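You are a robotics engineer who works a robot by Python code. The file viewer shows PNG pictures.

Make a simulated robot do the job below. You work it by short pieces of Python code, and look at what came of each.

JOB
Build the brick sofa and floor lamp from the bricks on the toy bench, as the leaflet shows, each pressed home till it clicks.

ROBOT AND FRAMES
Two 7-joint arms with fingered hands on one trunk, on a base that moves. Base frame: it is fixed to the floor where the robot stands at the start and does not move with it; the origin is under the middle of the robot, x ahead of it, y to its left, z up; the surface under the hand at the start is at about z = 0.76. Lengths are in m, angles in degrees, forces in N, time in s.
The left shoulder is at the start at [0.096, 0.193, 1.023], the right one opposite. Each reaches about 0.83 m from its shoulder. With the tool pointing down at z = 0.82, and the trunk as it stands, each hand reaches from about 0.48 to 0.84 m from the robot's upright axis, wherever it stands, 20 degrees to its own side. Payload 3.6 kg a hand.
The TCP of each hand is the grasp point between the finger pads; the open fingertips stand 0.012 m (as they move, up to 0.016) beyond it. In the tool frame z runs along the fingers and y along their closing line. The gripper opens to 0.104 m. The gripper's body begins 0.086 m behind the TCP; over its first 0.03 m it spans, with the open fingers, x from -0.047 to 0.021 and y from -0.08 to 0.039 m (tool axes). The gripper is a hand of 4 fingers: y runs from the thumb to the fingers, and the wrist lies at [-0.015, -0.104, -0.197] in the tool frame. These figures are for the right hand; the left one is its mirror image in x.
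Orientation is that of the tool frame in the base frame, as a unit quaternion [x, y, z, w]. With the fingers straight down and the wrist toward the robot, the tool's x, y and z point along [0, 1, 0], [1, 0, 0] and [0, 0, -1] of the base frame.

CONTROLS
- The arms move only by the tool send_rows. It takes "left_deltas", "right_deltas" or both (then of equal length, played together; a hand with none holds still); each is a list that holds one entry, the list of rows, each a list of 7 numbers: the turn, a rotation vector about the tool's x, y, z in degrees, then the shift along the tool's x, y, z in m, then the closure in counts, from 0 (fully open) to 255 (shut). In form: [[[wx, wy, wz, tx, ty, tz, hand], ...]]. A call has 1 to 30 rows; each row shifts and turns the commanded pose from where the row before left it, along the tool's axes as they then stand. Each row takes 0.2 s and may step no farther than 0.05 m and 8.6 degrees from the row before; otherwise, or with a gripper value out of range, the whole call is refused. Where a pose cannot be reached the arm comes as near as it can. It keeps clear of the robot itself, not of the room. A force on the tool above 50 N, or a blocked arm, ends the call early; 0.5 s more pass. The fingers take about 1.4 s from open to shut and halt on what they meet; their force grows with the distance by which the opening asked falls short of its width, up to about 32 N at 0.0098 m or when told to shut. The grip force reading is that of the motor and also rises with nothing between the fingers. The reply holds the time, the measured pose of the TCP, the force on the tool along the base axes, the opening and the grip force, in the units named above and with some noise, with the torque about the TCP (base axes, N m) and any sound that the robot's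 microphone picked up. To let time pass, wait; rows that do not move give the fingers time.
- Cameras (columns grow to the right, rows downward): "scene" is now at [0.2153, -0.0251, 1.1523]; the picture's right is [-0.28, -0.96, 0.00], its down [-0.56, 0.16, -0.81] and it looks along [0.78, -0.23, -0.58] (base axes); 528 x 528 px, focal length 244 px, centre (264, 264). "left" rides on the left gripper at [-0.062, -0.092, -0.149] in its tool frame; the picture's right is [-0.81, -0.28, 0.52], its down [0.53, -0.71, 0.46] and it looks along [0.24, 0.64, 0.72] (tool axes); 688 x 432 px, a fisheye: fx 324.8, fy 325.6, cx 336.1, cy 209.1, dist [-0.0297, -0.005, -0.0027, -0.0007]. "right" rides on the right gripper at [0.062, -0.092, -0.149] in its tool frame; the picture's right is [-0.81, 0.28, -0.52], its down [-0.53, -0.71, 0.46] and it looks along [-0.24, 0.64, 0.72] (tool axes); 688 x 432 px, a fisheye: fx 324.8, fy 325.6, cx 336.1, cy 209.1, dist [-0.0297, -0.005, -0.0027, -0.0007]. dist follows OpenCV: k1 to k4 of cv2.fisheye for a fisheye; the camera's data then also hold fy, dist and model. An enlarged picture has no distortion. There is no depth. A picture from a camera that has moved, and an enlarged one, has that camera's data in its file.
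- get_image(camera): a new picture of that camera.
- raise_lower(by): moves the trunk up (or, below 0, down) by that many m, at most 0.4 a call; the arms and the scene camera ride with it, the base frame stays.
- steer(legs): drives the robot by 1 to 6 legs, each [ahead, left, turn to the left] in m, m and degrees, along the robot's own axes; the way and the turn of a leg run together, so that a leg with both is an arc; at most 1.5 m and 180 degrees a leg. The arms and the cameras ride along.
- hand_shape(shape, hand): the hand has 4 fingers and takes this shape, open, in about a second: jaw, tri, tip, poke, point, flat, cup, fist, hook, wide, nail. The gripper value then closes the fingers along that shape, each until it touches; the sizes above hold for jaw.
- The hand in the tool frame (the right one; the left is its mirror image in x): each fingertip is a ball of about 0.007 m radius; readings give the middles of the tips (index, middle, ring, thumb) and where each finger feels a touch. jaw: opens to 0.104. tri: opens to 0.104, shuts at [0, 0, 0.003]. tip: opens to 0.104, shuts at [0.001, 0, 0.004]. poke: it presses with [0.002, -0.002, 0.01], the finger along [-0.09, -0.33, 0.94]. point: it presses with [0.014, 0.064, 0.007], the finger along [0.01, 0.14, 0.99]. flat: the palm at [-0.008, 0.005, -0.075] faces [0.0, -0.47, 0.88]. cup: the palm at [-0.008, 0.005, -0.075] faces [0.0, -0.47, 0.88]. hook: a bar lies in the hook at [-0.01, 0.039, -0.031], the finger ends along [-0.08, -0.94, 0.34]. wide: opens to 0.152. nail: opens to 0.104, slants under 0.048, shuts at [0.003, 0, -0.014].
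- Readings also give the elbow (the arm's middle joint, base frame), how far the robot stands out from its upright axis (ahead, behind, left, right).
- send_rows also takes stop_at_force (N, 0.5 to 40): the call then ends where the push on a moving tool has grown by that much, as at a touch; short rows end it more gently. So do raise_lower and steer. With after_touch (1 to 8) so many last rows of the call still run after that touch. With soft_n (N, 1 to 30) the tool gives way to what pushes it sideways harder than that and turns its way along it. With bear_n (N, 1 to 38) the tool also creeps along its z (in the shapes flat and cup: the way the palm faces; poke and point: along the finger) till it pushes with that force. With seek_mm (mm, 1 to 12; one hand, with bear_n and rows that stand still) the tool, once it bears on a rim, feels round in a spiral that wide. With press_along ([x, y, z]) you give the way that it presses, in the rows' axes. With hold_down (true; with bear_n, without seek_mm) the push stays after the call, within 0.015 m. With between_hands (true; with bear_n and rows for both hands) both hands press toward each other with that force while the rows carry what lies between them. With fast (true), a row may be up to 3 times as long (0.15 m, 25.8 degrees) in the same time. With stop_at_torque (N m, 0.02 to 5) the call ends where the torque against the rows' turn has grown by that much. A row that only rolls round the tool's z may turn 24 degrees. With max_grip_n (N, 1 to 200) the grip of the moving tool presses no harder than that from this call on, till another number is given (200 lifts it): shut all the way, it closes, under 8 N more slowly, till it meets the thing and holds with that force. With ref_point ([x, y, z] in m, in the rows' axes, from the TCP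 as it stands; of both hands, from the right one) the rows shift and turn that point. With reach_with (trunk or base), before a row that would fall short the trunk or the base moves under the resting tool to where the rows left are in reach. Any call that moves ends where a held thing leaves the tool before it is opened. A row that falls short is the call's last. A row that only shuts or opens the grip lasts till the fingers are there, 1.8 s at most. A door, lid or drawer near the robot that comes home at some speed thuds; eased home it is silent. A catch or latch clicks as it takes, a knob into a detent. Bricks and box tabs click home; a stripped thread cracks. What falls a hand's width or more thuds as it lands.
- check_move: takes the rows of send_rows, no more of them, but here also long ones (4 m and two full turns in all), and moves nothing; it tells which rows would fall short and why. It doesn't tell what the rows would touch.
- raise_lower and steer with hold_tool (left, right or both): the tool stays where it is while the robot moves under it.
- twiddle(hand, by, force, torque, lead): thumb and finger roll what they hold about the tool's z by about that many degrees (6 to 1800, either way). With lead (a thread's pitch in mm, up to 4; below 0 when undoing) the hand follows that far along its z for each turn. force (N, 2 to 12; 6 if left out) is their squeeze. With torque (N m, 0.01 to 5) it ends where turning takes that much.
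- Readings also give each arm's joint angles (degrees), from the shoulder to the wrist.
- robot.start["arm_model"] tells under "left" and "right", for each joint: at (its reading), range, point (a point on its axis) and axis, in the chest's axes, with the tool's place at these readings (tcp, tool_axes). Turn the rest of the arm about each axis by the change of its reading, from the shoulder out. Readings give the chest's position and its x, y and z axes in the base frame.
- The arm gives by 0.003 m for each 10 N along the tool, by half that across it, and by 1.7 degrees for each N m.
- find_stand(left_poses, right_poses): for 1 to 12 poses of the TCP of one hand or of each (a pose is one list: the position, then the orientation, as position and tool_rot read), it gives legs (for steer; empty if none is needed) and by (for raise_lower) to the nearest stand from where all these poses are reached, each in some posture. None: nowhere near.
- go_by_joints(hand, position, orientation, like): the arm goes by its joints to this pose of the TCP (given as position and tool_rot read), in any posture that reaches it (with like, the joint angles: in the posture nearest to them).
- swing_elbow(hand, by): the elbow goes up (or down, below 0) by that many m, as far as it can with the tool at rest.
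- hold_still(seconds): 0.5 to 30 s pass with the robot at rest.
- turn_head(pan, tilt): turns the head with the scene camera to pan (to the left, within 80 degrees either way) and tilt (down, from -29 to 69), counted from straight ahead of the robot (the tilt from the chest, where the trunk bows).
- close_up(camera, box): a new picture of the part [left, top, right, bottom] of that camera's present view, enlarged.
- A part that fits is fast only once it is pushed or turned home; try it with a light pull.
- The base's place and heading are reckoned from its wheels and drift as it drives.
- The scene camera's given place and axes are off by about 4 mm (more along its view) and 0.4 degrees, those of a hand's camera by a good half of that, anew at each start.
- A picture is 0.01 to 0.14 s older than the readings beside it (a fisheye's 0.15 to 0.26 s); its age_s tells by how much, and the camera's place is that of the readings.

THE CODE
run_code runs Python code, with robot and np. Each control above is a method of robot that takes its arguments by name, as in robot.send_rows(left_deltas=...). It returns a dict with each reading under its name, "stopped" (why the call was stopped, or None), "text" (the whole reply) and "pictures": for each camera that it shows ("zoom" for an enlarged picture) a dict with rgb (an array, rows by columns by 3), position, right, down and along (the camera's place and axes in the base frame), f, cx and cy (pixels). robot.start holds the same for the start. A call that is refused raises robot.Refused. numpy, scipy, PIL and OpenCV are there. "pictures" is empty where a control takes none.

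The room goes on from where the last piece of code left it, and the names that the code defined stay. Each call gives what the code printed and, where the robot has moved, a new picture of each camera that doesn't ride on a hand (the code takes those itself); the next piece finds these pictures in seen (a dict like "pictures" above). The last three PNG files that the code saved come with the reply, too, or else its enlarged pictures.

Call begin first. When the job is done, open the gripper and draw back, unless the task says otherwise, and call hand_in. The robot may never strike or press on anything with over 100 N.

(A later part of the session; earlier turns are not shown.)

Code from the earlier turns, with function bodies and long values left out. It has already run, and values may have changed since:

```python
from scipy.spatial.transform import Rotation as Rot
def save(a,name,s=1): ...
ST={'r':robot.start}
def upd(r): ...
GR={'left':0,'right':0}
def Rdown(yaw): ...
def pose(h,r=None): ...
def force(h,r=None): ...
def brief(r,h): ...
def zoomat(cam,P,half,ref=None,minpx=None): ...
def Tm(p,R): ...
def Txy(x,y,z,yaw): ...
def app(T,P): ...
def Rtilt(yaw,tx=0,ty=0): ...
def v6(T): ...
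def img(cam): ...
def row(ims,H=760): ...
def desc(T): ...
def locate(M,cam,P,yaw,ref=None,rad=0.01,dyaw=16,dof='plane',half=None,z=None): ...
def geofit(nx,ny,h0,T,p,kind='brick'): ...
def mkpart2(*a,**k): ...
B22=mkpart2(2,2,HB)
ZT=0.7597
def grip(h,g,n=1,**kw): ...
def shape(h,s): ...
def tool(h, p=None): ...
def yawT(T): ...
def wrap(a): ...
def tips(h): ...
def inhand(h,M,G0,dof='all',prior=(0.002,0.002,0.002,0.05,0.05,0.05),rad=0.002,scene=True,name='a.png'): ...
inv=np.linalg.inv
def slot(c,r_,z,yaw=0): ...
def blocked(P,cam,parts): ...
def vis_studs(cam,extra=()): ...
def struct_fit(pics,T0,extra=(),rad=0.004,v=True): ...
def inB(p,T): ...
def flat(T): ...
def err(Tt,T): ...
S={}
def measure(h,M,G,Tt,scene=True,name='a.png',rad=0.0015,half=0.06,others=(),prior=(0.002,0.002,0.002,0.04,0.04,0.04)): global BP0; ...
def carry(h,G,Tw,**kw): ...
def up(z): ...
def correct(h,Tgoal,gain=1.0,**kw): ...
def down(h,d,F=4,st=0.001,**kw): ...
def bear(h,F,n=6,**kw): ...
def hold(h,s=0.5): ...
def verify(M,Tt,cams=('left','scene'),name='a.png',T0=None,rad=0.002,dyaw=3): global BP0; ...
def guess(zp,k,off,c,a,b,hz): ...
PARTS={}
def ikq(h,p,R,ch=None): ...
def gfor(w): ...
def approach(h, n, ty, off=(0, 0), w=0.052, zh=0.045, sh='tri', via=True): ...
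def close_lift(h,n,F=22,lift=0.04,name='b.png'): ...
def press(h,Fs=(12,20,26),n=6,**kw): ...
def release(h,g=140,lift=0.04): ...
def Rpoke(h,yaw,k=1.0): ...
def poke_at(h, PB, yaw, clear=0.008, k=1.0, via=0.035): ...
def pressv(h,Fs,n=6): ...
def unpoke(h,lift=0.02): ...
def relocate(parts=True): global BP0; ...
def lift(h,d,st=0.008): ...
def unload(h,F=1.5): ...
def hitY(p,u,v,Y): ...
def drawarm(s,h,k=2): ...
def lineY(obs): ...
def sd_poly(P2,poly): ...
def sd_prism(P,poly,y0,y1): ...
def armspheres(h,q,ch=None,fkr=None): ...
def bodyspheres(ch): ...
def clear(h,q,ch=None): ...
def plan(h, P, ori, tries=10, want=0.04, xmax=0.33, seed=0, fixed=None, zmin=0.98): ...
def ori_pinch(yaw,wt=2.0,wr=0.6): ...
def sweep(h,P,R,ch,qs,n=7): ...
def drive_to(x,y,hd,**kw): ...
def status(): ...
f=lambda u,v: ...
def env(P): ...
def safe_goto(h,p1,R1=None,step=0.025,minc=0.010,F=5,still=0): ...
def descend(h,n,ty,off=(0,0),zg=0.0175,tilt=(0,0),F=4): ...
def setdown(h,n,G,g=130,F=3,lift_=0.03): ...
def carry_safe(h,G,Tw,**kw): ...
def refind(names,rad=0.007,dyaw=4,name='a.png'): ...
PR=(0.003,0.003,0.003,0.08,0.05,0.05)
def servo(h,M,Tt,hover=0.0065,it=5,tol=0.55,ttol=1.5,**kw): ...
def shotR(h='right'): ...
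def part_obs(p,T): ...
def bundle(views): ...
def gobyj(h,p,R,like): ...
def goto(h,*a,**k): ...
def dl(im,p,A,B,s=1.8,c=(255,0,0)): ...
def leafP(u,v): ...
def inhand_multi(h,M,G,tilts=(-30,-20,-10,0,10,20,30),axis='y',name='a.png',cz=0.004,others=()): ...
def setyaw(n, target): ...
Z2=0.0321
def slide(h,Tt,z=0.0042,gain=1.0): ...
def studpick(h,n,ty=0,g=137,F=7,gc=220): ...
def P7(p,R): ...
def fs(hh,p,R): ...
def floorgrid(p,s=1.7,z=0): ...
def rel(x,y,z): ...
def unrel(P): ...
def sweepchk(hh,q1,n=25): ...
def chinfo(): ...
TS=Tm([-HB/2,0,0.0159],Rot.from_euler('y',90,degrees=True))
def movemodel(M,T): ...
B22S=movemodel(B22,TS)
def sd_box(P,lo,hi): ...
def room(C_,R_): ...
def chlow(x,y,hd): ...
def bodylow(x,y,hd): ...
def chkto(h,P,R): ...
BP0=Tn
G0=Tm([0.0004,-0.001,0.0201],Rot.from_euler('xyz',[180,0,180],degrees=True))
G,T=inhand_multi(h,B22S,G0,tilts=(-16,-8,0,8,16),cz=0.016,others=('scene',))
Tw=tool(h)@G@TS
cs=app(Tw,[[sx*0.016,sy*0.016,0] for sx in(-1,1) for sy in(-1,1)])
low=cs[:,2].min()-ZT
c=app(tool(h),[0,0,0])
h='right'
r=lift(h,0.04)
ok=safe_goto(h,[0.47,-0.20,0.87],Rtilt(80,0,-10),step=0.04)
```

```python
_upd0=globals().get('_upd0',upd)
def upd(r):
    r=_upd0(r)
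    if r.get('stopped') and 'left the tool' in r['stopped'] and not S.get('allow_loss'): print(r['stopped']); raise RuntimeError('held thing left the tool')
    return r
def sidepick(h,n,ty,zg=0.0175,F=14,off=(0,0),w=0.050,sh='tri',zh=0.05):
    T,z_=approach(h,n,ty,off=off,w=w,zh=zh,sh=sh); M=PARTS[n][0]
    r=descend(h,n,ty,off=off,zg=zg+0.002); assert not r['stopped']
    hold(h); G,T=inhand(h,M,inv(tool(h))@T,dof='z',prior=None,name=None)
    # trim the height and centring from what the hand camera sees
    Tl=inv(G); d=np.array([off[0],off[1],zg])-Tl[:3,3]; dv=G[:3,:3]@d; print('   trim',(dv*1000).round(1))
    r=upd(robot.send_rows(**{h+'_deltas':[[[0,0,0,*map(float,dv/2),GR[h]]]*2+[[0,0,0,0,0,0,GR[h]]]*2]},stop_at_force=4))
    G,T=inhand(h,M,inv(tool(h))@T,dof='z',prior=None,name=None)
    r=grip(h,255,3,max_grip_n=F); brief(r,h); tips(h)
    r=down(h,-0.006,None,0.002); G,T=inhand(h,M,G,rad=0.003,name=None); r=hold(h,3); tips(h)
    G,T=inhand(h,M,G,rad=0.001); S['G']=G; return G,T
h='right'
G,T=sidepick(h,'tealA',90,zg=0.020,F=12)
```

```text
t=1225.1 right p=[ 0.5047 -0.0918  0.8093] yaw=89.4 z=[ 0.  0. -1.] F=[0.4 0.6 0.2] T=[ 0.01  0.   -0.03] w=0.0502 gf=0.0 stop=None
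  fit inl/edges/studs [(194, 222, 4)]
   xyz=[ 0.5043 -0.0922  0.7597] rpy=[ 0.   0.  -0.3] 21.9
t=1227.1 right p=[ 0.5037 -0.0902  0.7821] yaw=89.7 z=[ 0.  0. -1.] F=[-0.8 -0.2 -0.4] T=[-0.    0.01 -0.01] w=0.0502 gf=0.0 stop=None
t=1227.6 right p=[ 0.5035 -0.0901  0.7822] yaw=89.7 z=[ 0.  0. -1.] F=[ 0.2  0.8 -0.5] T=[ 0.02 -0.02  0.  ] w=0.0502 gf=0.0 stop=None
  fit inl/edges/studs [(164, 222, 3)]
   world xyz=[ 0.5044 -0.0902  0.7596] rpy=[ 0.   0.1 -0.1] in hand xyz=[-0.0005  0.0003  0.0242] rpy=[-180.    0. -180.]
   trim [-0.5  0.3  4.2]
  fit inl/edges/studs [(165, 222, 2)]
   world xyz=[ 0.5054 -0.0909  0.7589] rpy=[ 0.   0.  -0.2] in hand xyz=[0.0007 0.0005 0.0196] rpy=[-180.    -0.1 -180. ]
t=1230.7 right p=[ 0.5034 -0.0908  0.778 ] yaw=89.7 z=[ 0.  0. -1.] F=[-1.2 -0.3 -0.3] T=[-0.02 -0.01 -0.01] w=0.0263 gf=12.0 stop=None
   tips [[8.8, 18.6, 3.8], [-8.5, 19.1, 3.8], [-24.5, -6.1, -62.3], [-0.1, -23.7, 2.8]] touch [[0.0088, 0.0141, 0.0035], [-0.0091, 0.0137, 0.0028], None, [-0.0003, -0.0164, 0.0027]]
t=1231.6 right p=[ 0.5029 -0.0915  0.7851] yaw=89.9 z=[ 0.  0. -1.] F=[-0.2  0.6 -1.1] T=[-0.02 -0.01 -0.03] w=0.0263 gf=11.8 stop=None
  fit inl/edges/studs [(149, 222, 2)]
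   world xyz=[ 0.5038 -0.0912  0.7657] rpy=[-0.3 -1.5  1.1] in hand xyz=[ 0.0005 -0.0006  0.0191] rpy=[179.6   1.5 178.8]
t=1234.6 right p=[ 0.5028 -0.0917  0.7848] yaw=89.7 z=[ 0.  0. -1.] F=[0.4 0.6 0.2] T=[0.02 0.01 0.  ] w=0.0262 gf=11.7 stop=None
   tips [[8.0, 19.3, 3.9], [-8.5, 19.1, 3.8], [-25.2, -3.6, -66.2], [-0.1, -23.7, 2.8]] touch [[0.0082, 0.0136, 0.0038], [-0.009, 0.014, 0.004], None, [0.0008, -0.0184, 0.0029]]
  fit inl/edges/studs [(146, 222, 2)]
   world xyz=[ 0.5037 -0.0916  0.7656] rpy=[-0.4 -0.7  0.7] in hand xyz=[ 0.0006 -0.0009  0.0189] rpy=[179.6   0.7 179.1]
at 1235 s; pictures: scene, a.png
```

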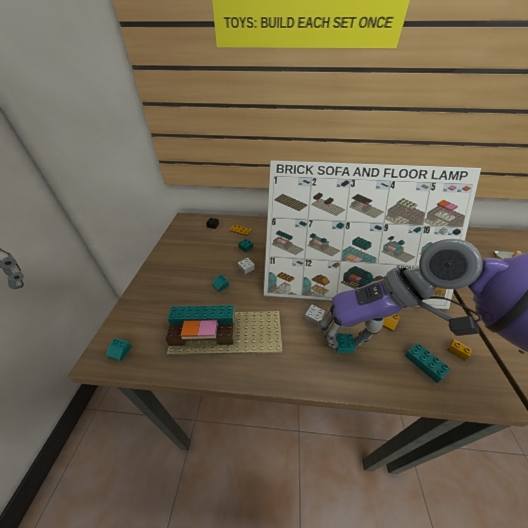

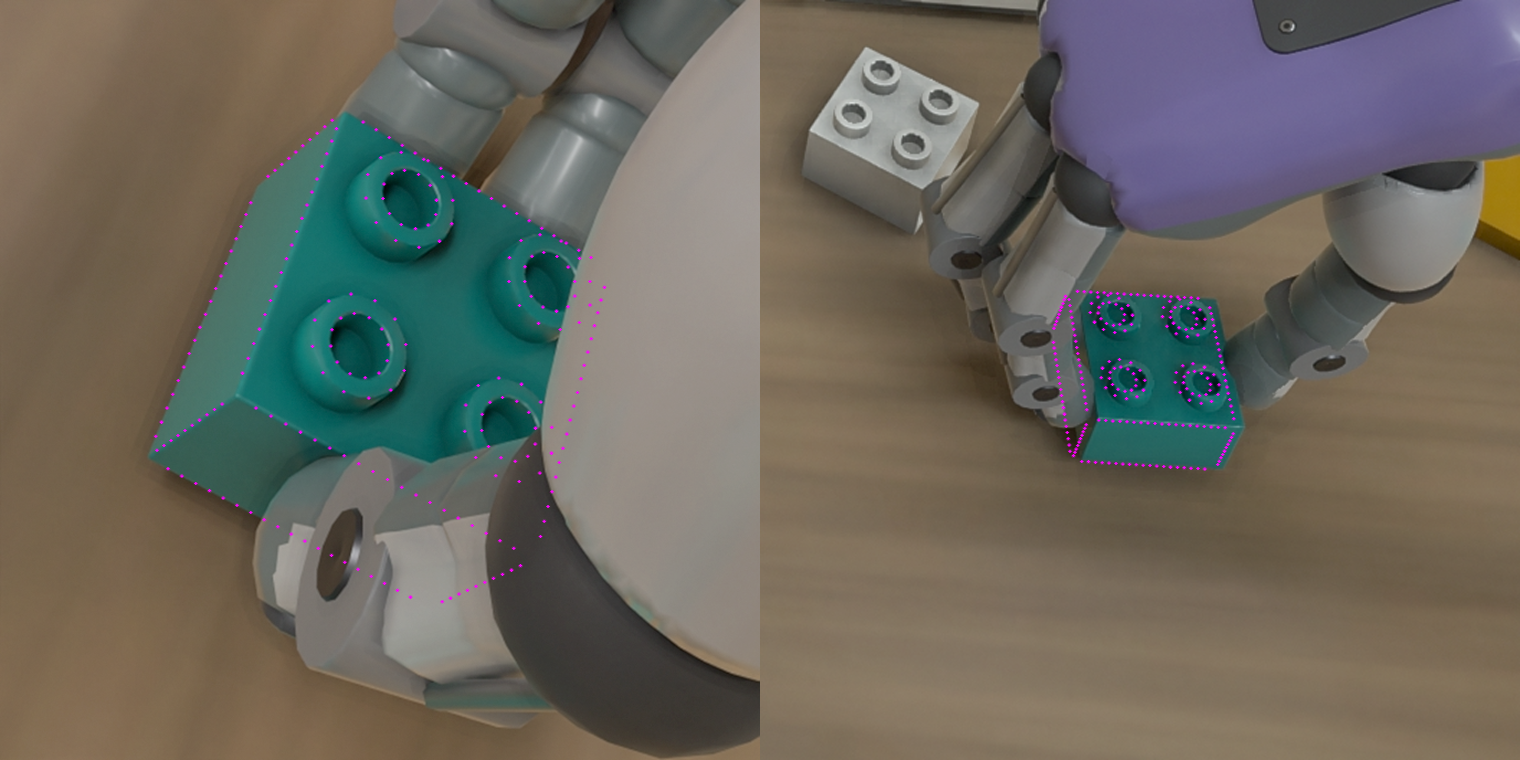

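```python
h='right'; M=B22
r=down(h,0.009,2.5,0.001); r=grip(h,gfor(0.042),2); hold(h)
G,T=inhand(h,M,G,dof='z',prior=None,name=None)
for i in range(3):
    dz=0.0207-G[2,3]
    if abs(dz)<0.0004: break
    r=down(h,-dz*0.9,None,0.001); hold(h); G,T=inhand(h,M,inv(tool(h))@T,dof='z',prior=None,name=None)
r=grip(h,255,3,max_grip_n=11); brief(r,h); tips(h)
r=down(h,-0.006,None,0.002); G,T=inhand(h,M,G,rad=0.002,name=None); r=hold(h,5); tips(h)
G,T=inhand(h,M,G,rad=0.001); S['G']=G
```

```text
t=1237.1 right p=[ 0.5047 -0.0914  0.7779] yaw=89.7 z=[ 0.  0. -1.] F=[-0.5 -0.3  1.3] T=[ 0.   -0.01  0.03] w=0.0261 gf=12.0 stop=stopped in row 9 (right hand): the force on the tool changed by as much as was asked; the commanded pose now lies on the row's line, as far along as the tool got
   > stopped in row 9 (right hand): the force on the tool changed by as much as was asked; the commanded pose now lies on the row's line, as far along as the tool got
t=1239.0 right p=[ 0.5047 -0.0914  0.7777] yaw=89.7 z=[ 0.  0. -1.] F=[-0.4 -0.2 -0.4] T=[-0.01 -0.   -0.05] w=0.0421 gf=0.1 stop=None
  fit inl/edges/studs [(155, 222, 2)]
   world xyz=[ 0.5049 -0.0917  0.7578] rpy=[-0.5 -0.6  0.6] in hand xyz=[ 0.0009 -0.001   0.0184] rpy=[179.6   0.7 179.3]
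t=1239.8 right p=[ 0.5052 -0.0917  0.7801] yaw=89.7 z=[ 0.  0. -1.] F=[-0.3  0.9  0.2] T=[-0.   -0.01  0.01] w=0.0421 gf=0.0 stop=None
t=1240.3 right p=[ 0.5052 -0.0918  0.78  ] yaw=89.7 z=[ 0.  0. -1.] F=[-0.1 -0.4  0.8] T=[0.01 0.04 0.02] w=0.0421 gf=0.2 stop=None
  fit inl/edges/studs [(155, 222, 2)]
   world xyz=[ 0.5041 -0.091   0.7592] rpy=[-0.4 -0.5  0.5] in hand xyz=[ 0.0008 -0.001   0.0206] rpy=[179.5   0.6 179.4]
t=1241.8 right p=[ 0.5052 -0.0917  0.7799] yaw=89.7 z=[ 0.  0. -1.] F=[-0.   0.1  0.4] T=[ 0.03 -0.02  0.04] w=0.0285 gf=10.5 stop=None
   tips [[9.0, 19.9, 4.1], [-8.7, 20.7, 4.4], [-25.5, -7.0, -61.5], [-0.3, -22.2, 2.3]] touch [[0.0085, 0.0151, 0.0032], [-0.0079, 0.0152, 0.0042], None, [-0.0003, -0.017, 0.0023]]
t=1242.8 right p=[ 0.5043 -0.0914  0.7852] yaw=89.7 z=[ 0.  0. -1.] F=[0.  0.1 0.5] T=[-0.    0.01 -0.04] w=0.0285 gf=10.5 stop=None
  fit inl/edges/studs [(143, 222, 2)]
   world xyz=[ 0.5036 -0.0919  0.7649] rpy=[-0.6  0.1  0.2] in hand xyz=[ 0.0009 -0.0001  0.0203] rpy=[179.4  -0.1 179.6]
t=1247.8 right p=[ 0.5042 -0.0916  0.7849] yaw=89.7 z=[ 0.  0. -1.] F=[-0.   0.3 -1. ] T=[ 0.01 -0.02  0.01] w=0.0273 gf=10.6 stop=None
   tips [[9.0, 19.9, 4.1], [-8.7, 20.7, 4.4], [-24.8, -4.1, -66.1], [1.3, -21.5, 3.9]] touch [[0.0085, 0.0148, 0.0037], [-0.0079, 0.0151, 0.004], None, [0.0007, -0.0174, 0.0028]]
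  fit inl/edges/studs [(146, 222, 2)]
   world xyz=[ 0.5033 -0.0919  0.7647] rpy=[ 0.   0.1 -0.5] in hand xyz=[ 0.0011 -0.      0.0203] rpy=[-180.    -0.  -179.7]
at 1248 s; pictures: scene, a.png
```

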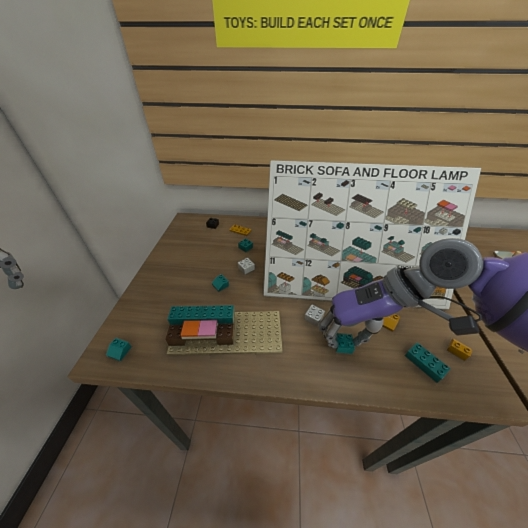

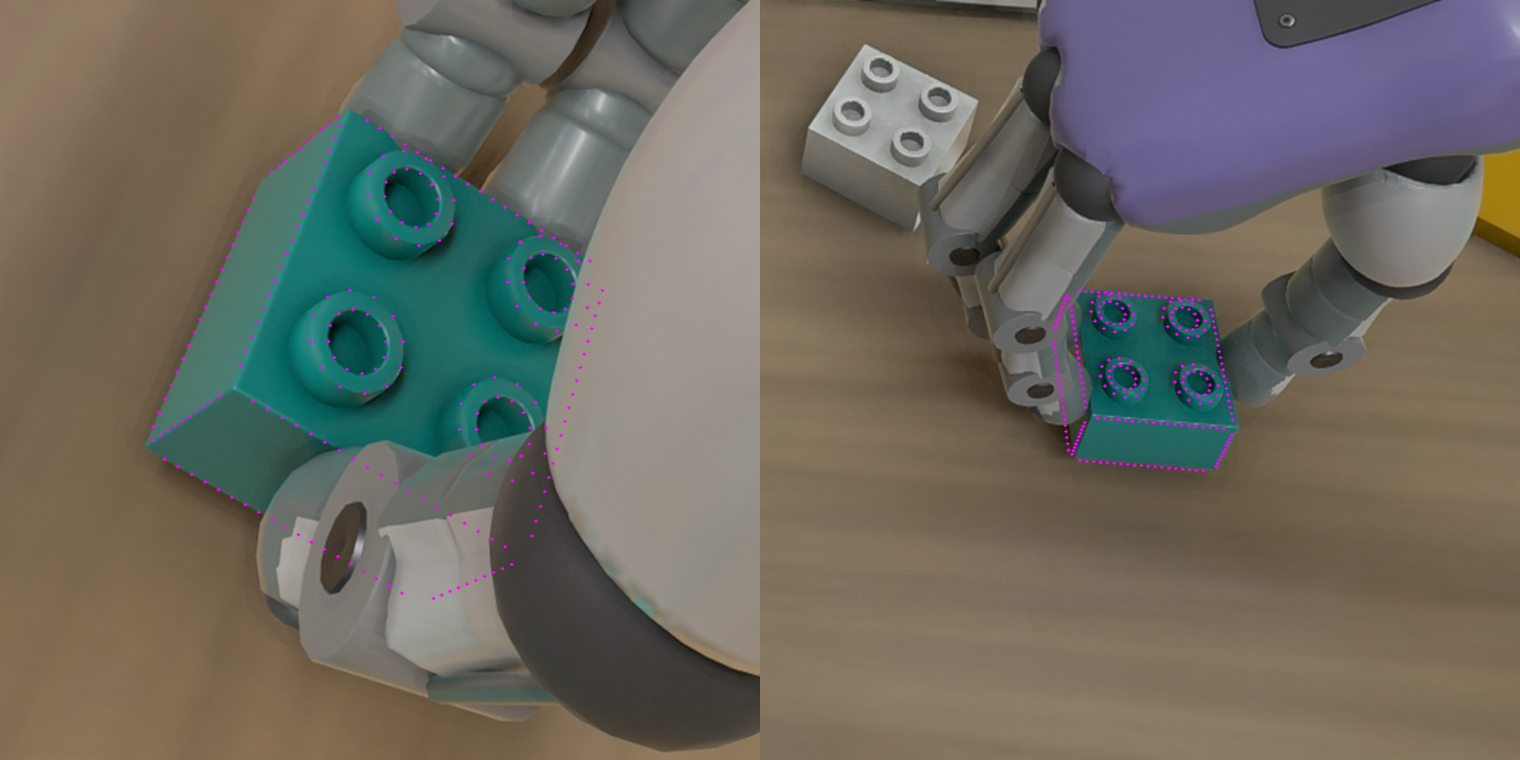

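```python
h='right'; M=B22; Tt=slot(0.5,1.5,Z2,90)
r=down(h,-0.03,None,0.005); assert not r['stopped']
r=carry(h,G,BP0@Tt@Txy(-0.002,-0.17,0.012,0),step=0.015,ang=2.5); assert not r['stopped']
r=carry(h,G,BP0@Tt@Txy(-0.003,-0.14,0.030,0),step=0.012,ang=2.5); assert not r['stopped']; tips(h)
r=carry(h,G,BP0@Tt@Txy(-0.003,0.002,0.029,0),step=0.015,ang=2,still=2); tips(h); print(r['right_joint angles'])
G,T=measure(h,M,G,Tt,prior=PR,name=None,rad=0.003)
ok=servo(h,M,Txy(-0.0008,-0.0008,0,0)@Tt,hover=0.022,prior=PR,name='b.png',tol=0.5); print(ok,err(Tt,S['T']).round(2))
```

```text
t=1249.4 right p=[ 0.5046 -0.0904  0.8154] yaw=89.9 z=[ 0.  0. -1.] F=[-0.1  0.  -0.1] T=[-0.02  0.01  0.  ] w=0.0273 gf=10.9 stop=None
t=1252.0 right p=[0.506  0.0666 0.8256] yaw=96.3 z=[ 0.001  0.004 -1.   ] F=[-0.3  0.5 -1.3] T=[ 0.    0.02 -0.01] w=0.0261 gf=11.4 stop=None
t=1253.1 right p=[0.5034 0.0978 0.8414] yaw=96.3 z=[ 0.002  0.007 -1.   ] F=[ 0.3 -0.6  0.1] T=[0.02 0.01 0.02] w=0.0268 gf=11.3 stop=None
   tips [[9.0, 19.9, 4.1], [-9.4, 20.5, 3.2], [-24.8, -4.1, -66.1], [-0.4, -21.5, 2.8]] touch [[0.0088, 0.016, 0.0039], [-0.0093, 0.0153, 0.0029], None, [0.0008, -0.0166, 0.0027]]
t=1255.7 right p=[0.4876 0.2379 0.8402] yaw=96.8 z=[ 0.004 -0.005 -1.   ] F=[ 0.8  0.5 -0.1] T=[0.03 0.03 0.  ] w=0.0268 gf=10.6 stop=None
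   tips [[9.0, 19.9, 4.1], [-9.4, 20.5, 3.2], [-24.8, -4.1, -66.1], [-0.4, -21.5, 2.8]] touch [[0.0091, 0.0157, 0.0042], [-0.0092, 0.0147, 0.004], None, [0.0003, -0.017, 0.0026]]
[105.5, 0.8, -77.0, 82.3, 83.1, -65.0, -21.4]
   struct[right] studs 16/16 med 0.09 xyz=[0.5179 0.1439 0.7601] rpy=[ -0.1  -0.  -83.9]
   struct[scene] studs 61/64 med 0.08 xyz=[0.517  0.1427 0.76  ] rpy=[  0.    0.1 -83.9]
  fit inl/edges/studs [(147, 222, 2), (111, 222, 3)]
   ERR mm/deg [ 0.61 -2.65 28.81  1.14 -2.03  0.58]  in hand xyz=[ 0.0006 -0.001   0.0193] rpy=[178.2   0.9 180. ]
   struct[right] studs 15/15 med 0.09 xyz=[0.517  0.1444 0.7586] rpy=[ -0.2   0.2 -83.7]
   struct[scene] studs 59/61 med 0.08 xyz=[0.5169 0.1428 0.76  ] rpy=[  0.    0.1 -83.9]
  fit inl/edges/studs [(131, 222, 2), (126, 222, 3)]
   ERR mm/deg [ 0.27  0.78 22.17  0.18 -0.68 -0.18]  in hand xyz=[ 0.0003 -0.0005  0.0206] rpy=[ 178.1    0.6 -180. ]
   struct[right] studs 15/15 med 0.09 xyz=[0.5174 0.1439 0.7599] rpy=[ -0.1  -0.1 -83.7]
   struct[scene] studs 60/61 med 0.08 xyz=[0.5168 0.1427 0.76  ] rpy=[  0.    0.1 -83.9]
  fit inl/edges/studs [(150, 222, 2), (114, 222, 3)]
   ERR mm/deg [ 0.44  0.23 22.63  0.25 -0.44 -0.06]  in hand xyz=[ 0.0005 -0.0009  0.0195] rpy=[178.    0.7 179.9]
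True [-0.36 -0.57 22.63  0.25 -0.44 -0.06]
at 1257 s; pictures: scene, b.png
```

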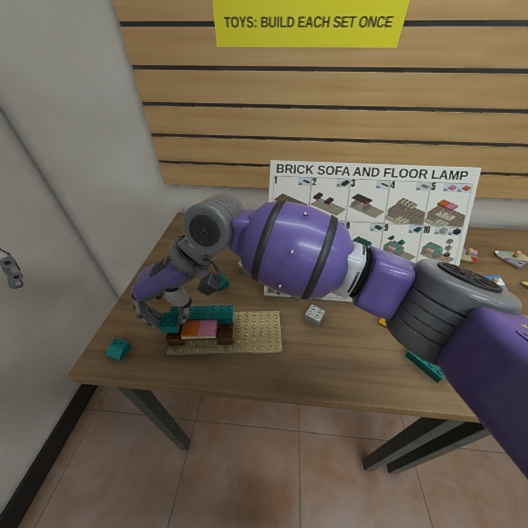

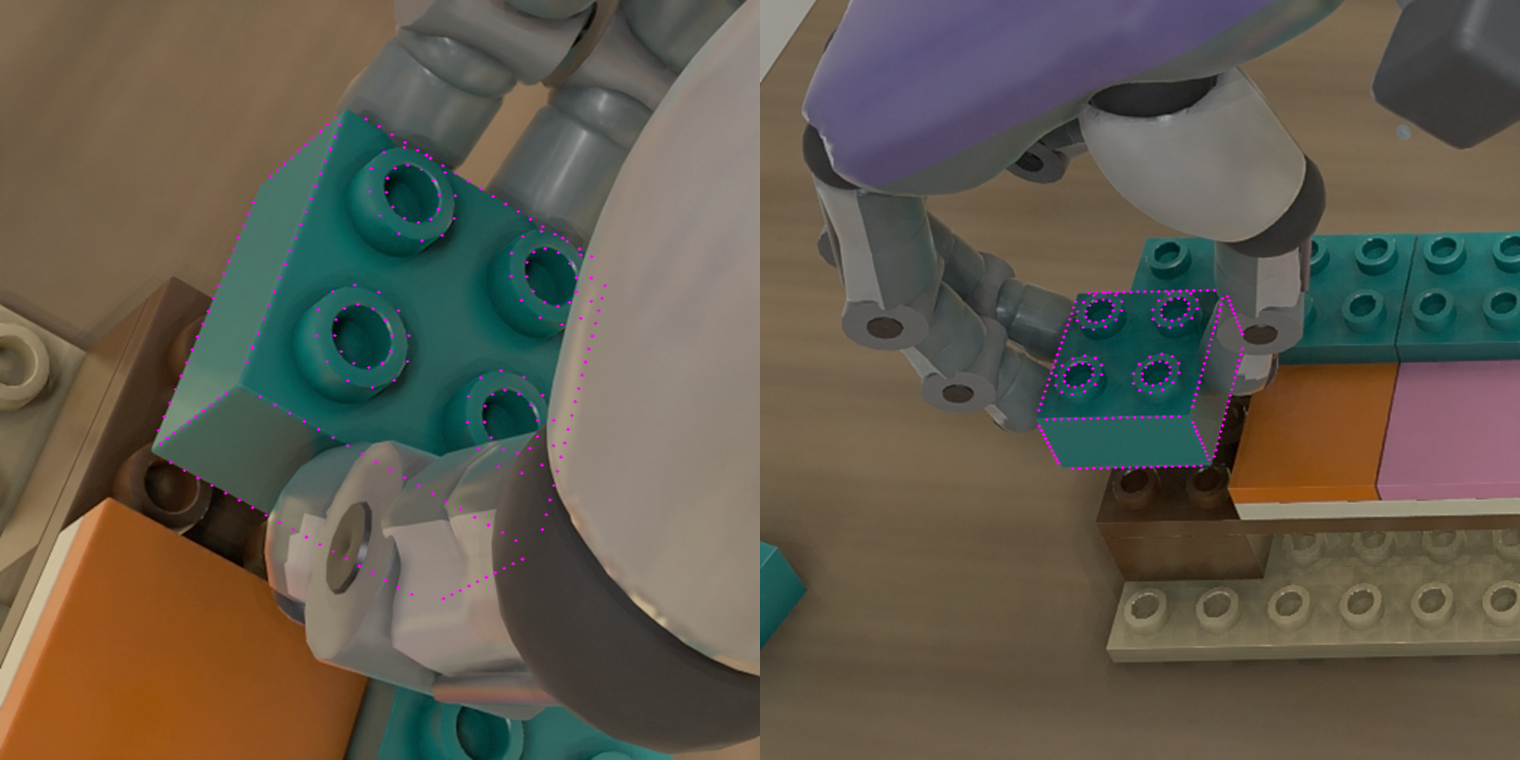

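```python
r=down(h,0.007,2.5)
G,T=measure(h,M,S['G'],Tt,prior=PR,name=None)
e=err(Tt,T)
if not r['stopped'] and e[0]<-0.15:
    r=down(h,0.008,2.5)
    G,T=measure(h,M,S['G'],Tt,prior=PR)
tips(h)
```

```text
t=1259.1 right p=[0.4898 0.2392 0.8273] yaw=96.2 z=[-0.013  0.025 -1.   ] F=[-0.3  0.5  0.2] T=[ 0.   -0.01  0.01] w=0.0272 gf=11.0 stop=None
   struct[right] studs 15/15 med 0.10 xyz=[0.5177 0.1447 0.7586] rpy=[ -0.2  -0.  -83.8]
   struct[scene] studs 59/61 med 0.08 xyz=[0.5169 0.1428 0.76  ] rpy=[  0.    0.  -83.9]
  fit inl/edges/studs [(138, 222, 2), (116, 222, 3)]
   ERR mm/deg [-0.27 -0.99 16.29 -1.83  1.1   0.08]  in hand xyz=[ 0.001  -0.001   0.0196] rpy=[179.5  -1.3 179.9]
t=1261.0 right p=[0.4909 0.2386 0.8185] yaw=96.2 z=[-0.015  0.025 -1.   ] F=[0.3 0.  0.5] T=[0.01 0.03 0.04] w=0.028 gf=11.2 stop=None
   struct[right] studs 15/15 med 0.09 xyz=[0.5181 0.1432 0.7596] rpy=[ -0.   -0.1 -83.7]
   struct[scene] studs 59/64 med 0.08 xyz=[0.5169 0.1428 0.7601] rpy=[  0.    0.  -83.9]
  fit inl/edges/studs [(94, 222, 2), (119, 222, 4)]
   ERR mm/deg [-0.28 -1.22  8.61 -0.99  1.03 -0.84]  in hand xyz=[ 0.0011 -0.0011  0.02  ] rpy=[ 179.5   -0.4 -179.3]
   tips [[9.0, 18.8, 3.3], [-8.6, 20.1, 2.4], [-24.8, -4.1, -66.1], [-0.4, -22.1, 2.5]] touch [[0.0084, 0.0141, 0.004], [-0.0085, 0.0143, 0.0029], None, [0.0002, -0.0167, 0.0029]]
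at 1261 s; pictures: scene, a.png
```

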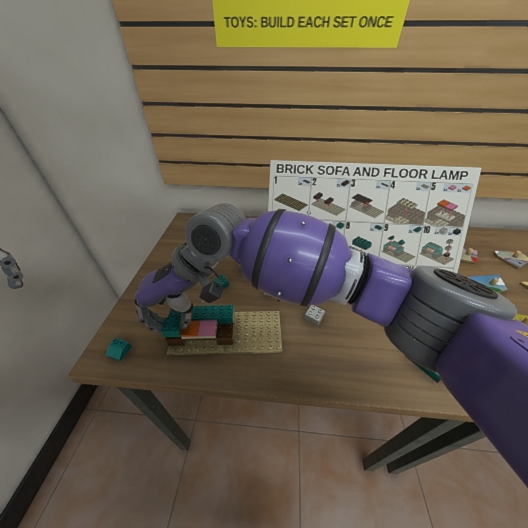

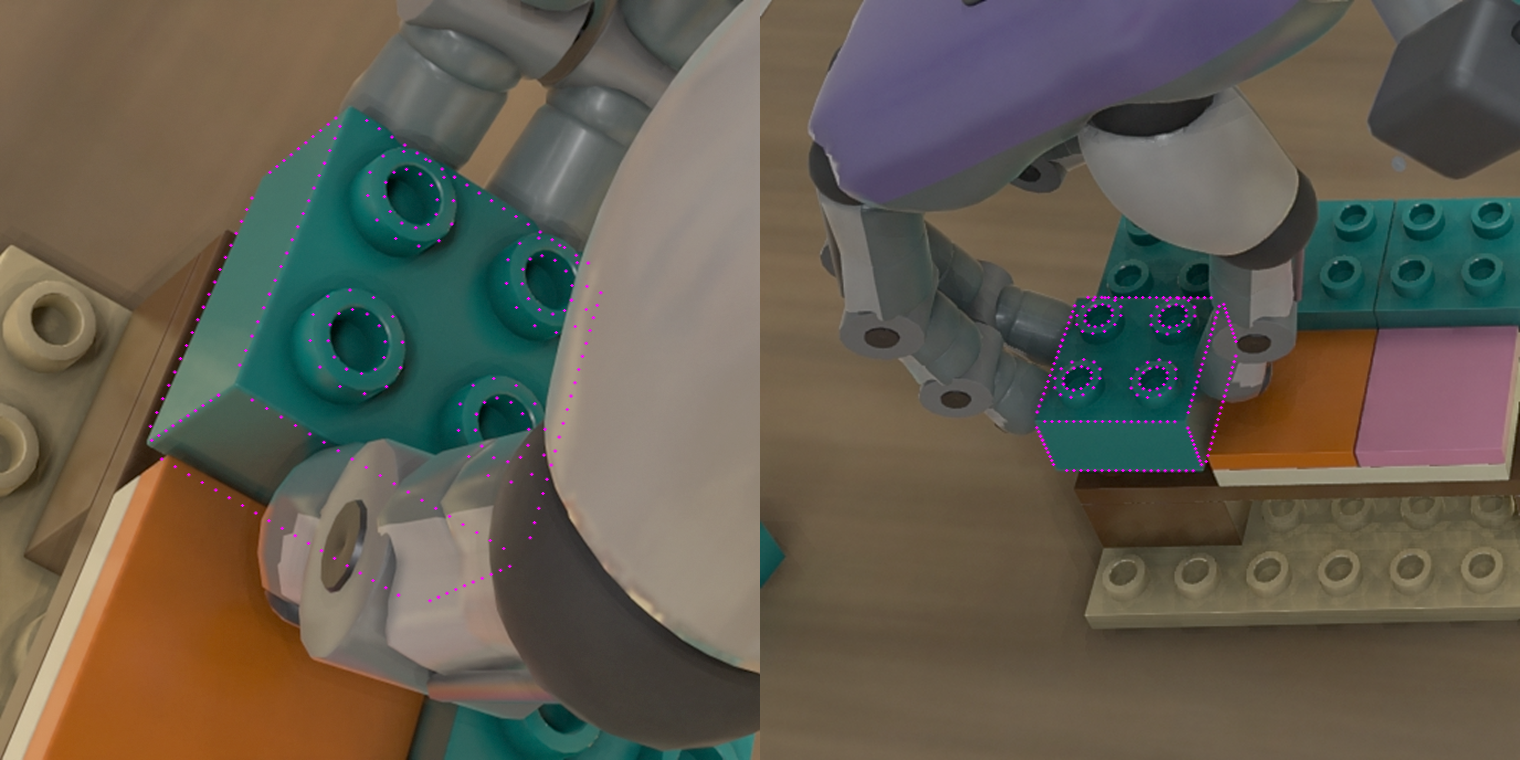

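```python
r=slide(h,Tt,0.007); brief(r,h); G,T=measure(h,M,S['G'],Tt,prior=PR,name=None)
e=err(Tt,T)
if np.hypot(e[0],e[1])>0.6: r=slide(h,Tt,0.0065,0.8); G,T=measure(h,M,S['G'],Tt,prior=PR,name=None)
r=down(h,0.006,2.0,0.0008); tips(h)
G,T=measure(h,M,S['G'],Tt,prior=PR)
```

```text
t=1261.8 right p=[0.491  0.2393 0.8195] yaw=96.2 z=[-0.013  0.025 -1.   ] F=[ 1.   0.  -0.4] T=[-0.04  0.    0.  ] w=0.0278 gf=11.2 stop=None
   struct[right] studs 15/15 med 0.10 xyz=[0.5189 0.1443 0.7599] rpy=[ -0.1  -0.1 -83.8]
   struct[scene] studs 59/63 med 0.08 xyz=[0.5168 0.1428 0.76  ] rpy=[  0.    0.  -83.9]
  fit inl/edges/studs [(130, 222, 2), (118, 222, 4)]
   ERR mm/deg [-0.27 -0.32  6.82 -0.82  1.1  -0.64]  in hand xyz=[ 0.0011 -0.0011  0.0192] rpy=[ 179.5   -0.3 -179.5]
t=1263.2 right p=[0.4911 0.2389 0.8168] yaw=96.2 z=[-0.015  0.025 -1.   ] F=[-0.4  0.1  0.7] T=[ 0.01 -0.03  0.03] w=0.0272 gf=11.6 stop=stopped in row 4 (right hand): the force on the tool changed by as much as was asked; the commanded pose now lies on the row's line, as far along as the tool got
   > stopped in row 4 (right hand): the force on the tool changed by as much as was asked; the commanded pose now lies on the row's line, as far along as the tool got
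   tips [[10.2, 19.1, 4.4], [-9.4, 20.7, 4.5], [-24.8, -4.1, -66.1], [-0.4, -22.1, 2.5]] touch [[0.0099, 0.0149, 0.0042], [-0.0097, 0.0148, 0.0027], None, [0.0012, -0.0172, 0.003]]
   struct[right] studs 14/15 med 0.09 xyz=[0.5181 0.1434 0.7593] rpy=[ -0.1  -0.  -83.8]
   struct[scene] studs 59/62 med 0.07 xyz=[0.5168 0.1427 0.7601] rpy=[  0.    0.  -83.9]
  fit inl/edges/studs [(130, 222, 2), (115, 222, 4)]
   ERR mm/deg [-0.18 -0.27  5.44  0.51 -0.04 -0.11]  in hand xyz=[ 0.001  -0.0011  0.0194] rpy=[178.5   1.1 180. ]
at 1263 s; pictures: scene, a.png
```

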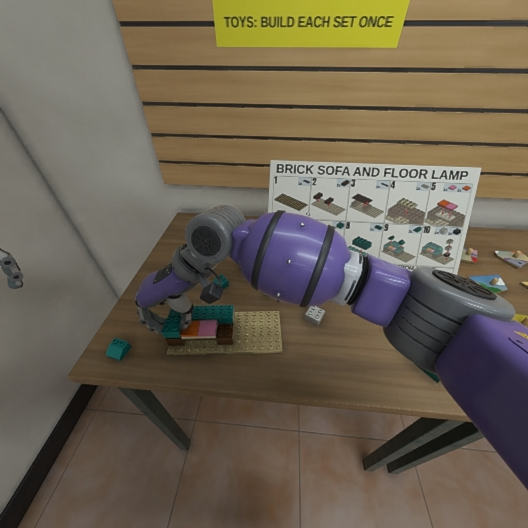

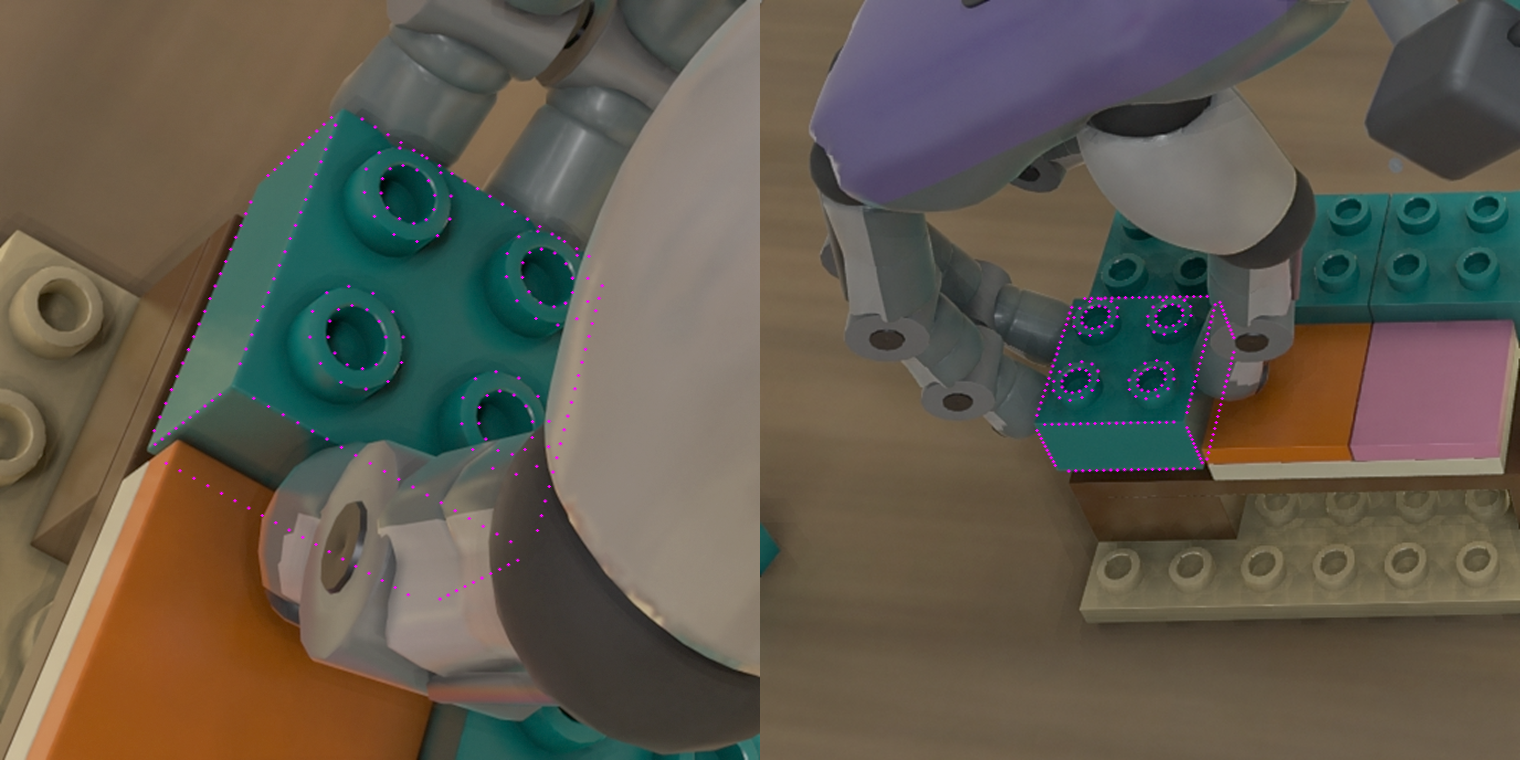

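```python
S['allow_loss']=True
r=grip(h,255,4,max_grip_n=2); brief(r,h)
r=grip(h,gfor(0.039),3,max_grip_n=20); brief(r,h)
S['allow_loss']=False
r=down(h,-0.010,None,0.002); r=lift(h,0.025)
T=verify(M,Tt,cams=('right','scene'),T0=Tt@up(0.0035))
```

```text
t=1264.5 right p=[0.491  0.239  0.8173] yaw=96.2 z=[-0.015  0.025 -1.   ] F=[-0.4  0.3  2.4] T=[-0.03  0.01 -0.05] w=0.0273 gf=1.8 stop=None
t=1266.4 right p=[0.4906 0.2393 0.8182] yaw=96.2 z=[-0.011  0.024 -1.   ] F=[-0.5  1.   2.5] T=[-0.09 -0.01 -0.01] w=0.0373 gf=0.1 stop=None
t=1267.7 right p=[0.491  0.2387 0.8274] yaw=96.2 z=[-0.024  0.033 -0.999] F=[ 0.7 -0.5  0.6] T=[-0.06  0.03 -0.02] w=0.0371 gf=0.0 stop=None
t=1268.8 right p=[0.4912 0.2384 0.8519] yaw=96.2 z=[-0.024  0.033 -0.999] F=[-0.2 -0.2 -0.6] T=[-0.02 -0.03  0.  ] w=0.0371 gf=0.1 stop=None
   struct[right] studs 18/20 med 0.10 xyz=[0.5173 0.1468 0.7641] rpy=[ -0.3  -0.1 -83.8]
   struct[scene] studs 64/66 med 0.08 xyz=[0.5168 0.1428 0.7601] rpy=[  0.    0.1 -83.9]
  fit inl/edges/studs [(165, 222, 3), (146, 222, 4)]
   VERIFY [-0.43 -1.28  3.8   0.51 -0.8   1.53]
at 1269 s; pictures: scene, a.png
```

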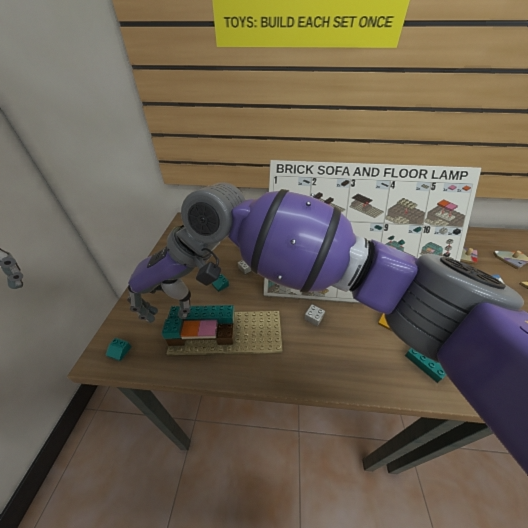

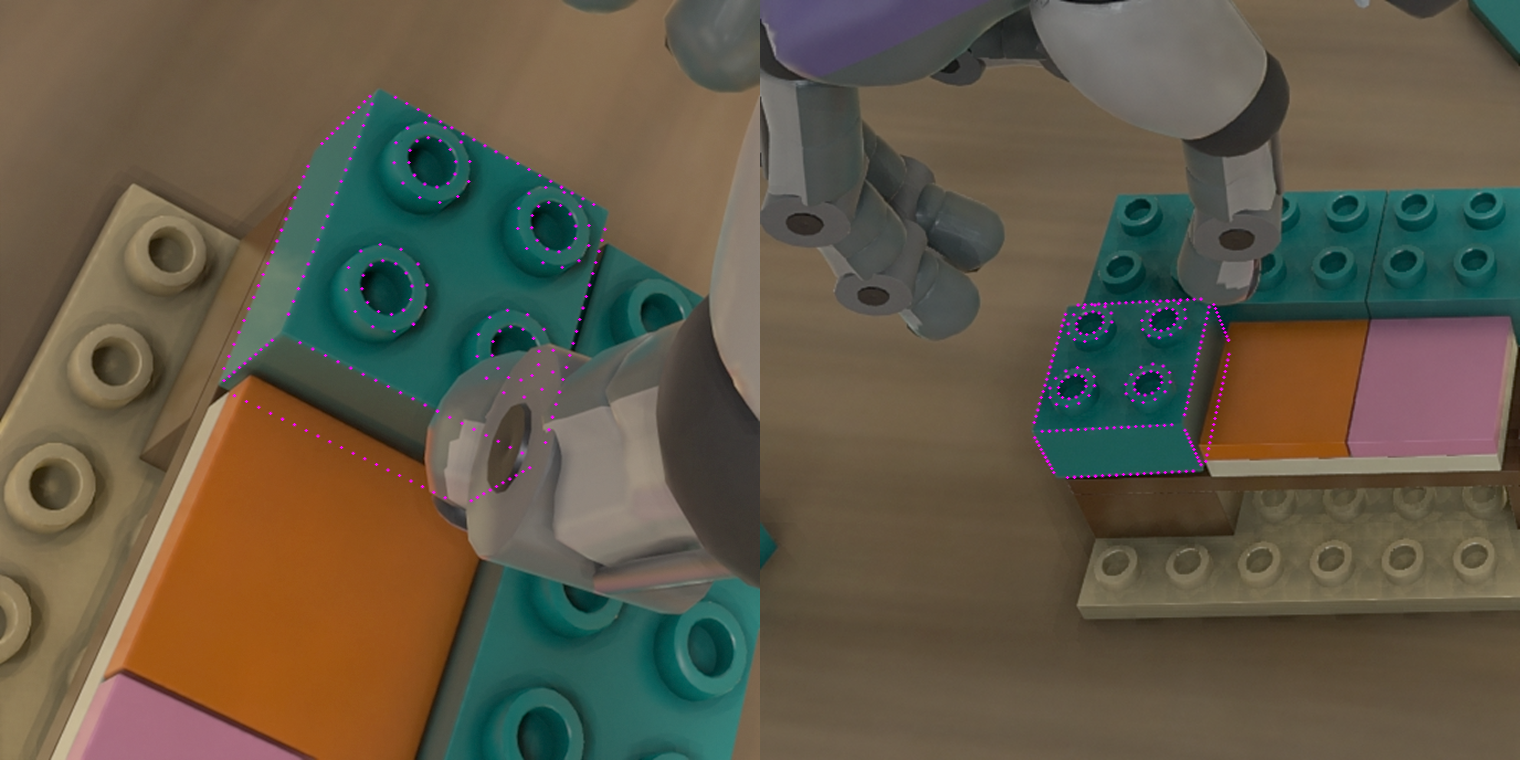

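```python
h='right'
r=lift(h,0.03); shape(h,'poke'); grip(h,0,2); tips(h)
def tipB(h):
    p,R=pose(h); return app(inv(BP0),p+R.apply(ST['r'][h+'_fingertips'][0]))
def tipto(h,PB,yaw,k=1.0,**kw):
    R=Rpoke(h,yaw,k); tip=np.array(ST['r'][h+'_fingertips'][0]); return goto(h,app(BP0,PB)-R.apply(tip),R,v=False,**kw)
def shiftB(h,dB,n=2,still=2,**kw):
    v=pose(h)[1].inv().apply(BP0[:3,:3]@np.array(dB,float)); return upd(robot.send_rows(**{h+'_deltas':[[[0,0,0,*map(float,v/n),GR[h]]]*n+[[0,0,0,0,0,0,GR[h]]]*still]},**kw))
c0=Tt[:3,3]
r=tipto(h,c0+[-0.002,-0.031,0.06],80); print(r['right_joint angles'])
r=tipto(h,c0+[-0.002,-0.031,0.013],80,step=0.01,still=2,stop_at_force=3); brief(r,h); print((tipB(h)-c0)*1000)
T=verify(M,Tt,cams=('right','scene'),T0=S['V'],rad=0.001,dyaw=1)
```

```text
t=1270.0 right p=[0.4913 0.2392 0.8828] yaw=96.2 z=[-0.024  0.033 -0.999] F=[-0.2 -0.4 -0.5] T=[-0.03  0.01  0.01] w=0.0371 gf=0.0 stop=None
   tips [[2.4, -1.0, 3.9], [-8.6, -3.7, -46.5], [-24.9, -6.9, -54.6], [6.8, -2.9, -40.9]] touch None
[93.1, 13.8, -72.5, 104.2, 66.1, -48.7, 2.4]
t=1276.1 right p=[0.4632 0.2331 0.8077] yaw=79.2 z=[-0.032  0.336 -0.941] F=[-0.4  0.1 -0.1] T=[-0.01 -0.02 -0.01] w=0.0 gf=0.0 stop=None
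[ -1.6054 -30.7899  13.688 ]
   struct[right] studs 12/13 med 0.06 xyz=[0.5179 0.1434 0.7612] rpy=[ -0.   -0.3 -83.8]
   struct[scene] studs 29/29 med 0.04 xyz=[0.517  0.1429 0.7598] rpy=[  0.   -0.  -83.9]
  fit inl/edges/studs [(16, 222, 0), (40, 222, 0)]
   VERIFY [-3.14 -1.08  1.24 -0.19  0.27  2.8 ]
at 1276 s; pictures: scene, a.png
```

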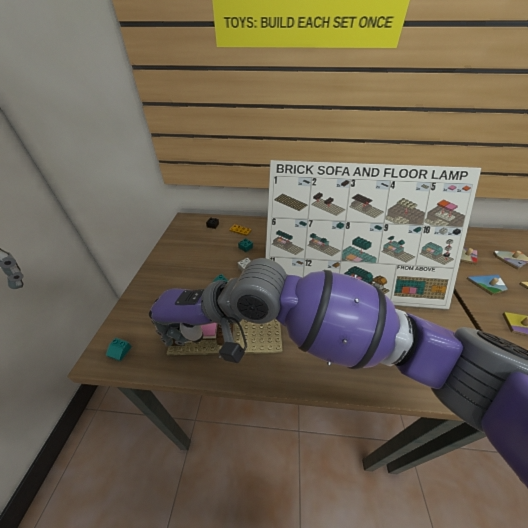

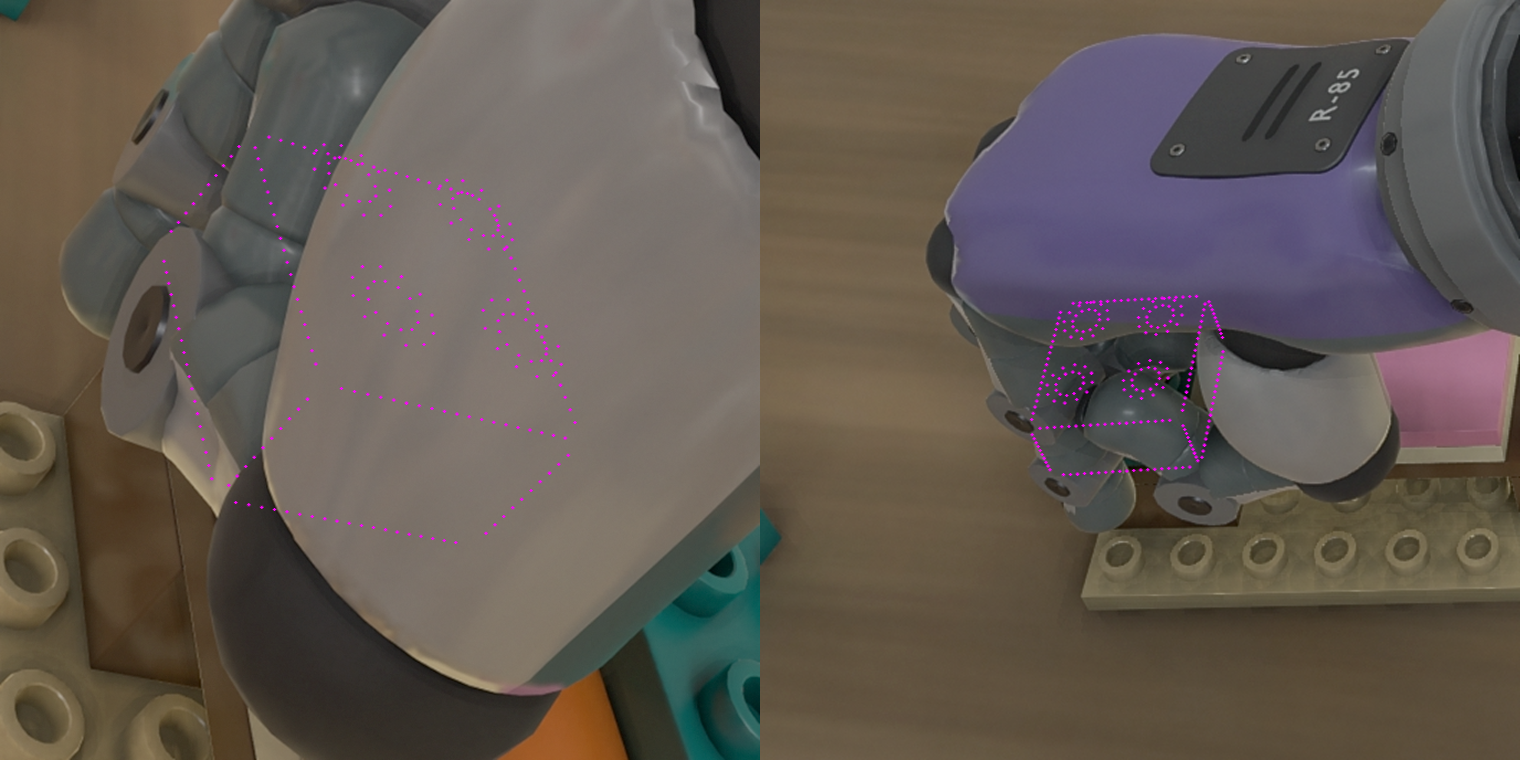

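```python
h='right'
r=goto('left',[0.53,0.41,0.86],Rtilt(-95,-10,0),still=2)
def basepose():
    q=img('scene'); s2=zoomat('scene',app(BP0,[0,0,0.01]),0.11,q); return struct_fit([s2],BP0,v=False)
B0=basepose(); BP0=flat(B0)
T=verify(M,Tt,cams=('left',),T0=Txy(-0.0004,-0.0013,0.004,0)@Tt,rad=0.001,dyaw=2,name='b.png'); BP0=flat(B0)
r=shiftB(h,[0,0.004,0],stop_at_force=2)
for i in range(7):
    r=shiftB(h,[0.0003,0.001,0],n=1,stop_at_force=2); d=v6(inv(B0)@basepose()); print(((tipB(h)-c0)*1000).round(1),force(h).round(1),ST['r']['right_touch'][0],'base',(d[:2]*1000).round(2),round(np.degrees(d[5]),2))
    if r['stopped'] or abs(d[1])>0.00025 or abs(np.degrees(d[5]))>0.2: break
T=verify(M,Tt,cams=('left',),T0=Tt@up(0.0035),rad=0.001,dyaw=2); BP0=flat(basepose())
```

```text
t=1278.7 left p=[0.5295 0.4113 0.86  ] yaw=-94.9 z=[-0.013 -0.172 -0.985] F=[-0.1  0.  -0.2] T=[ 0.03 -0.01 -0.01] w=0.0428 gf=0.1 stop=None
   struct[left] studs 35/35 med 0.06 xyz=[0.5162 0.1465 0.76  ] rpy=[ -0.1   0.1 -84.1]
  fit inl/edges/studs [(137, 177, 0)]
   VERIFY [-4.85 -0.62  6.21  0.47  1.21  1.7 ]
Traceback (most recent call last):
  File "code186", line 9, in <module>
    r=shiftB(h,[0.0003,0.001,0],n=1,stop_at_force=2); d=v6(inv(B0)@basepose()); print(((tipB(h)-c0)*1000).round(1),force(h).round(1),ST['r']['right_touch'][0],'base',(d[:2]*1000).round(2),round(np.degrees(d[5]),2))
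                                                                                                                                     ~~~~~~~^^^^^^^^^^^^^^^
KeyError: 'right_touch'
at 1281 s; pictures: scene, b.png
```

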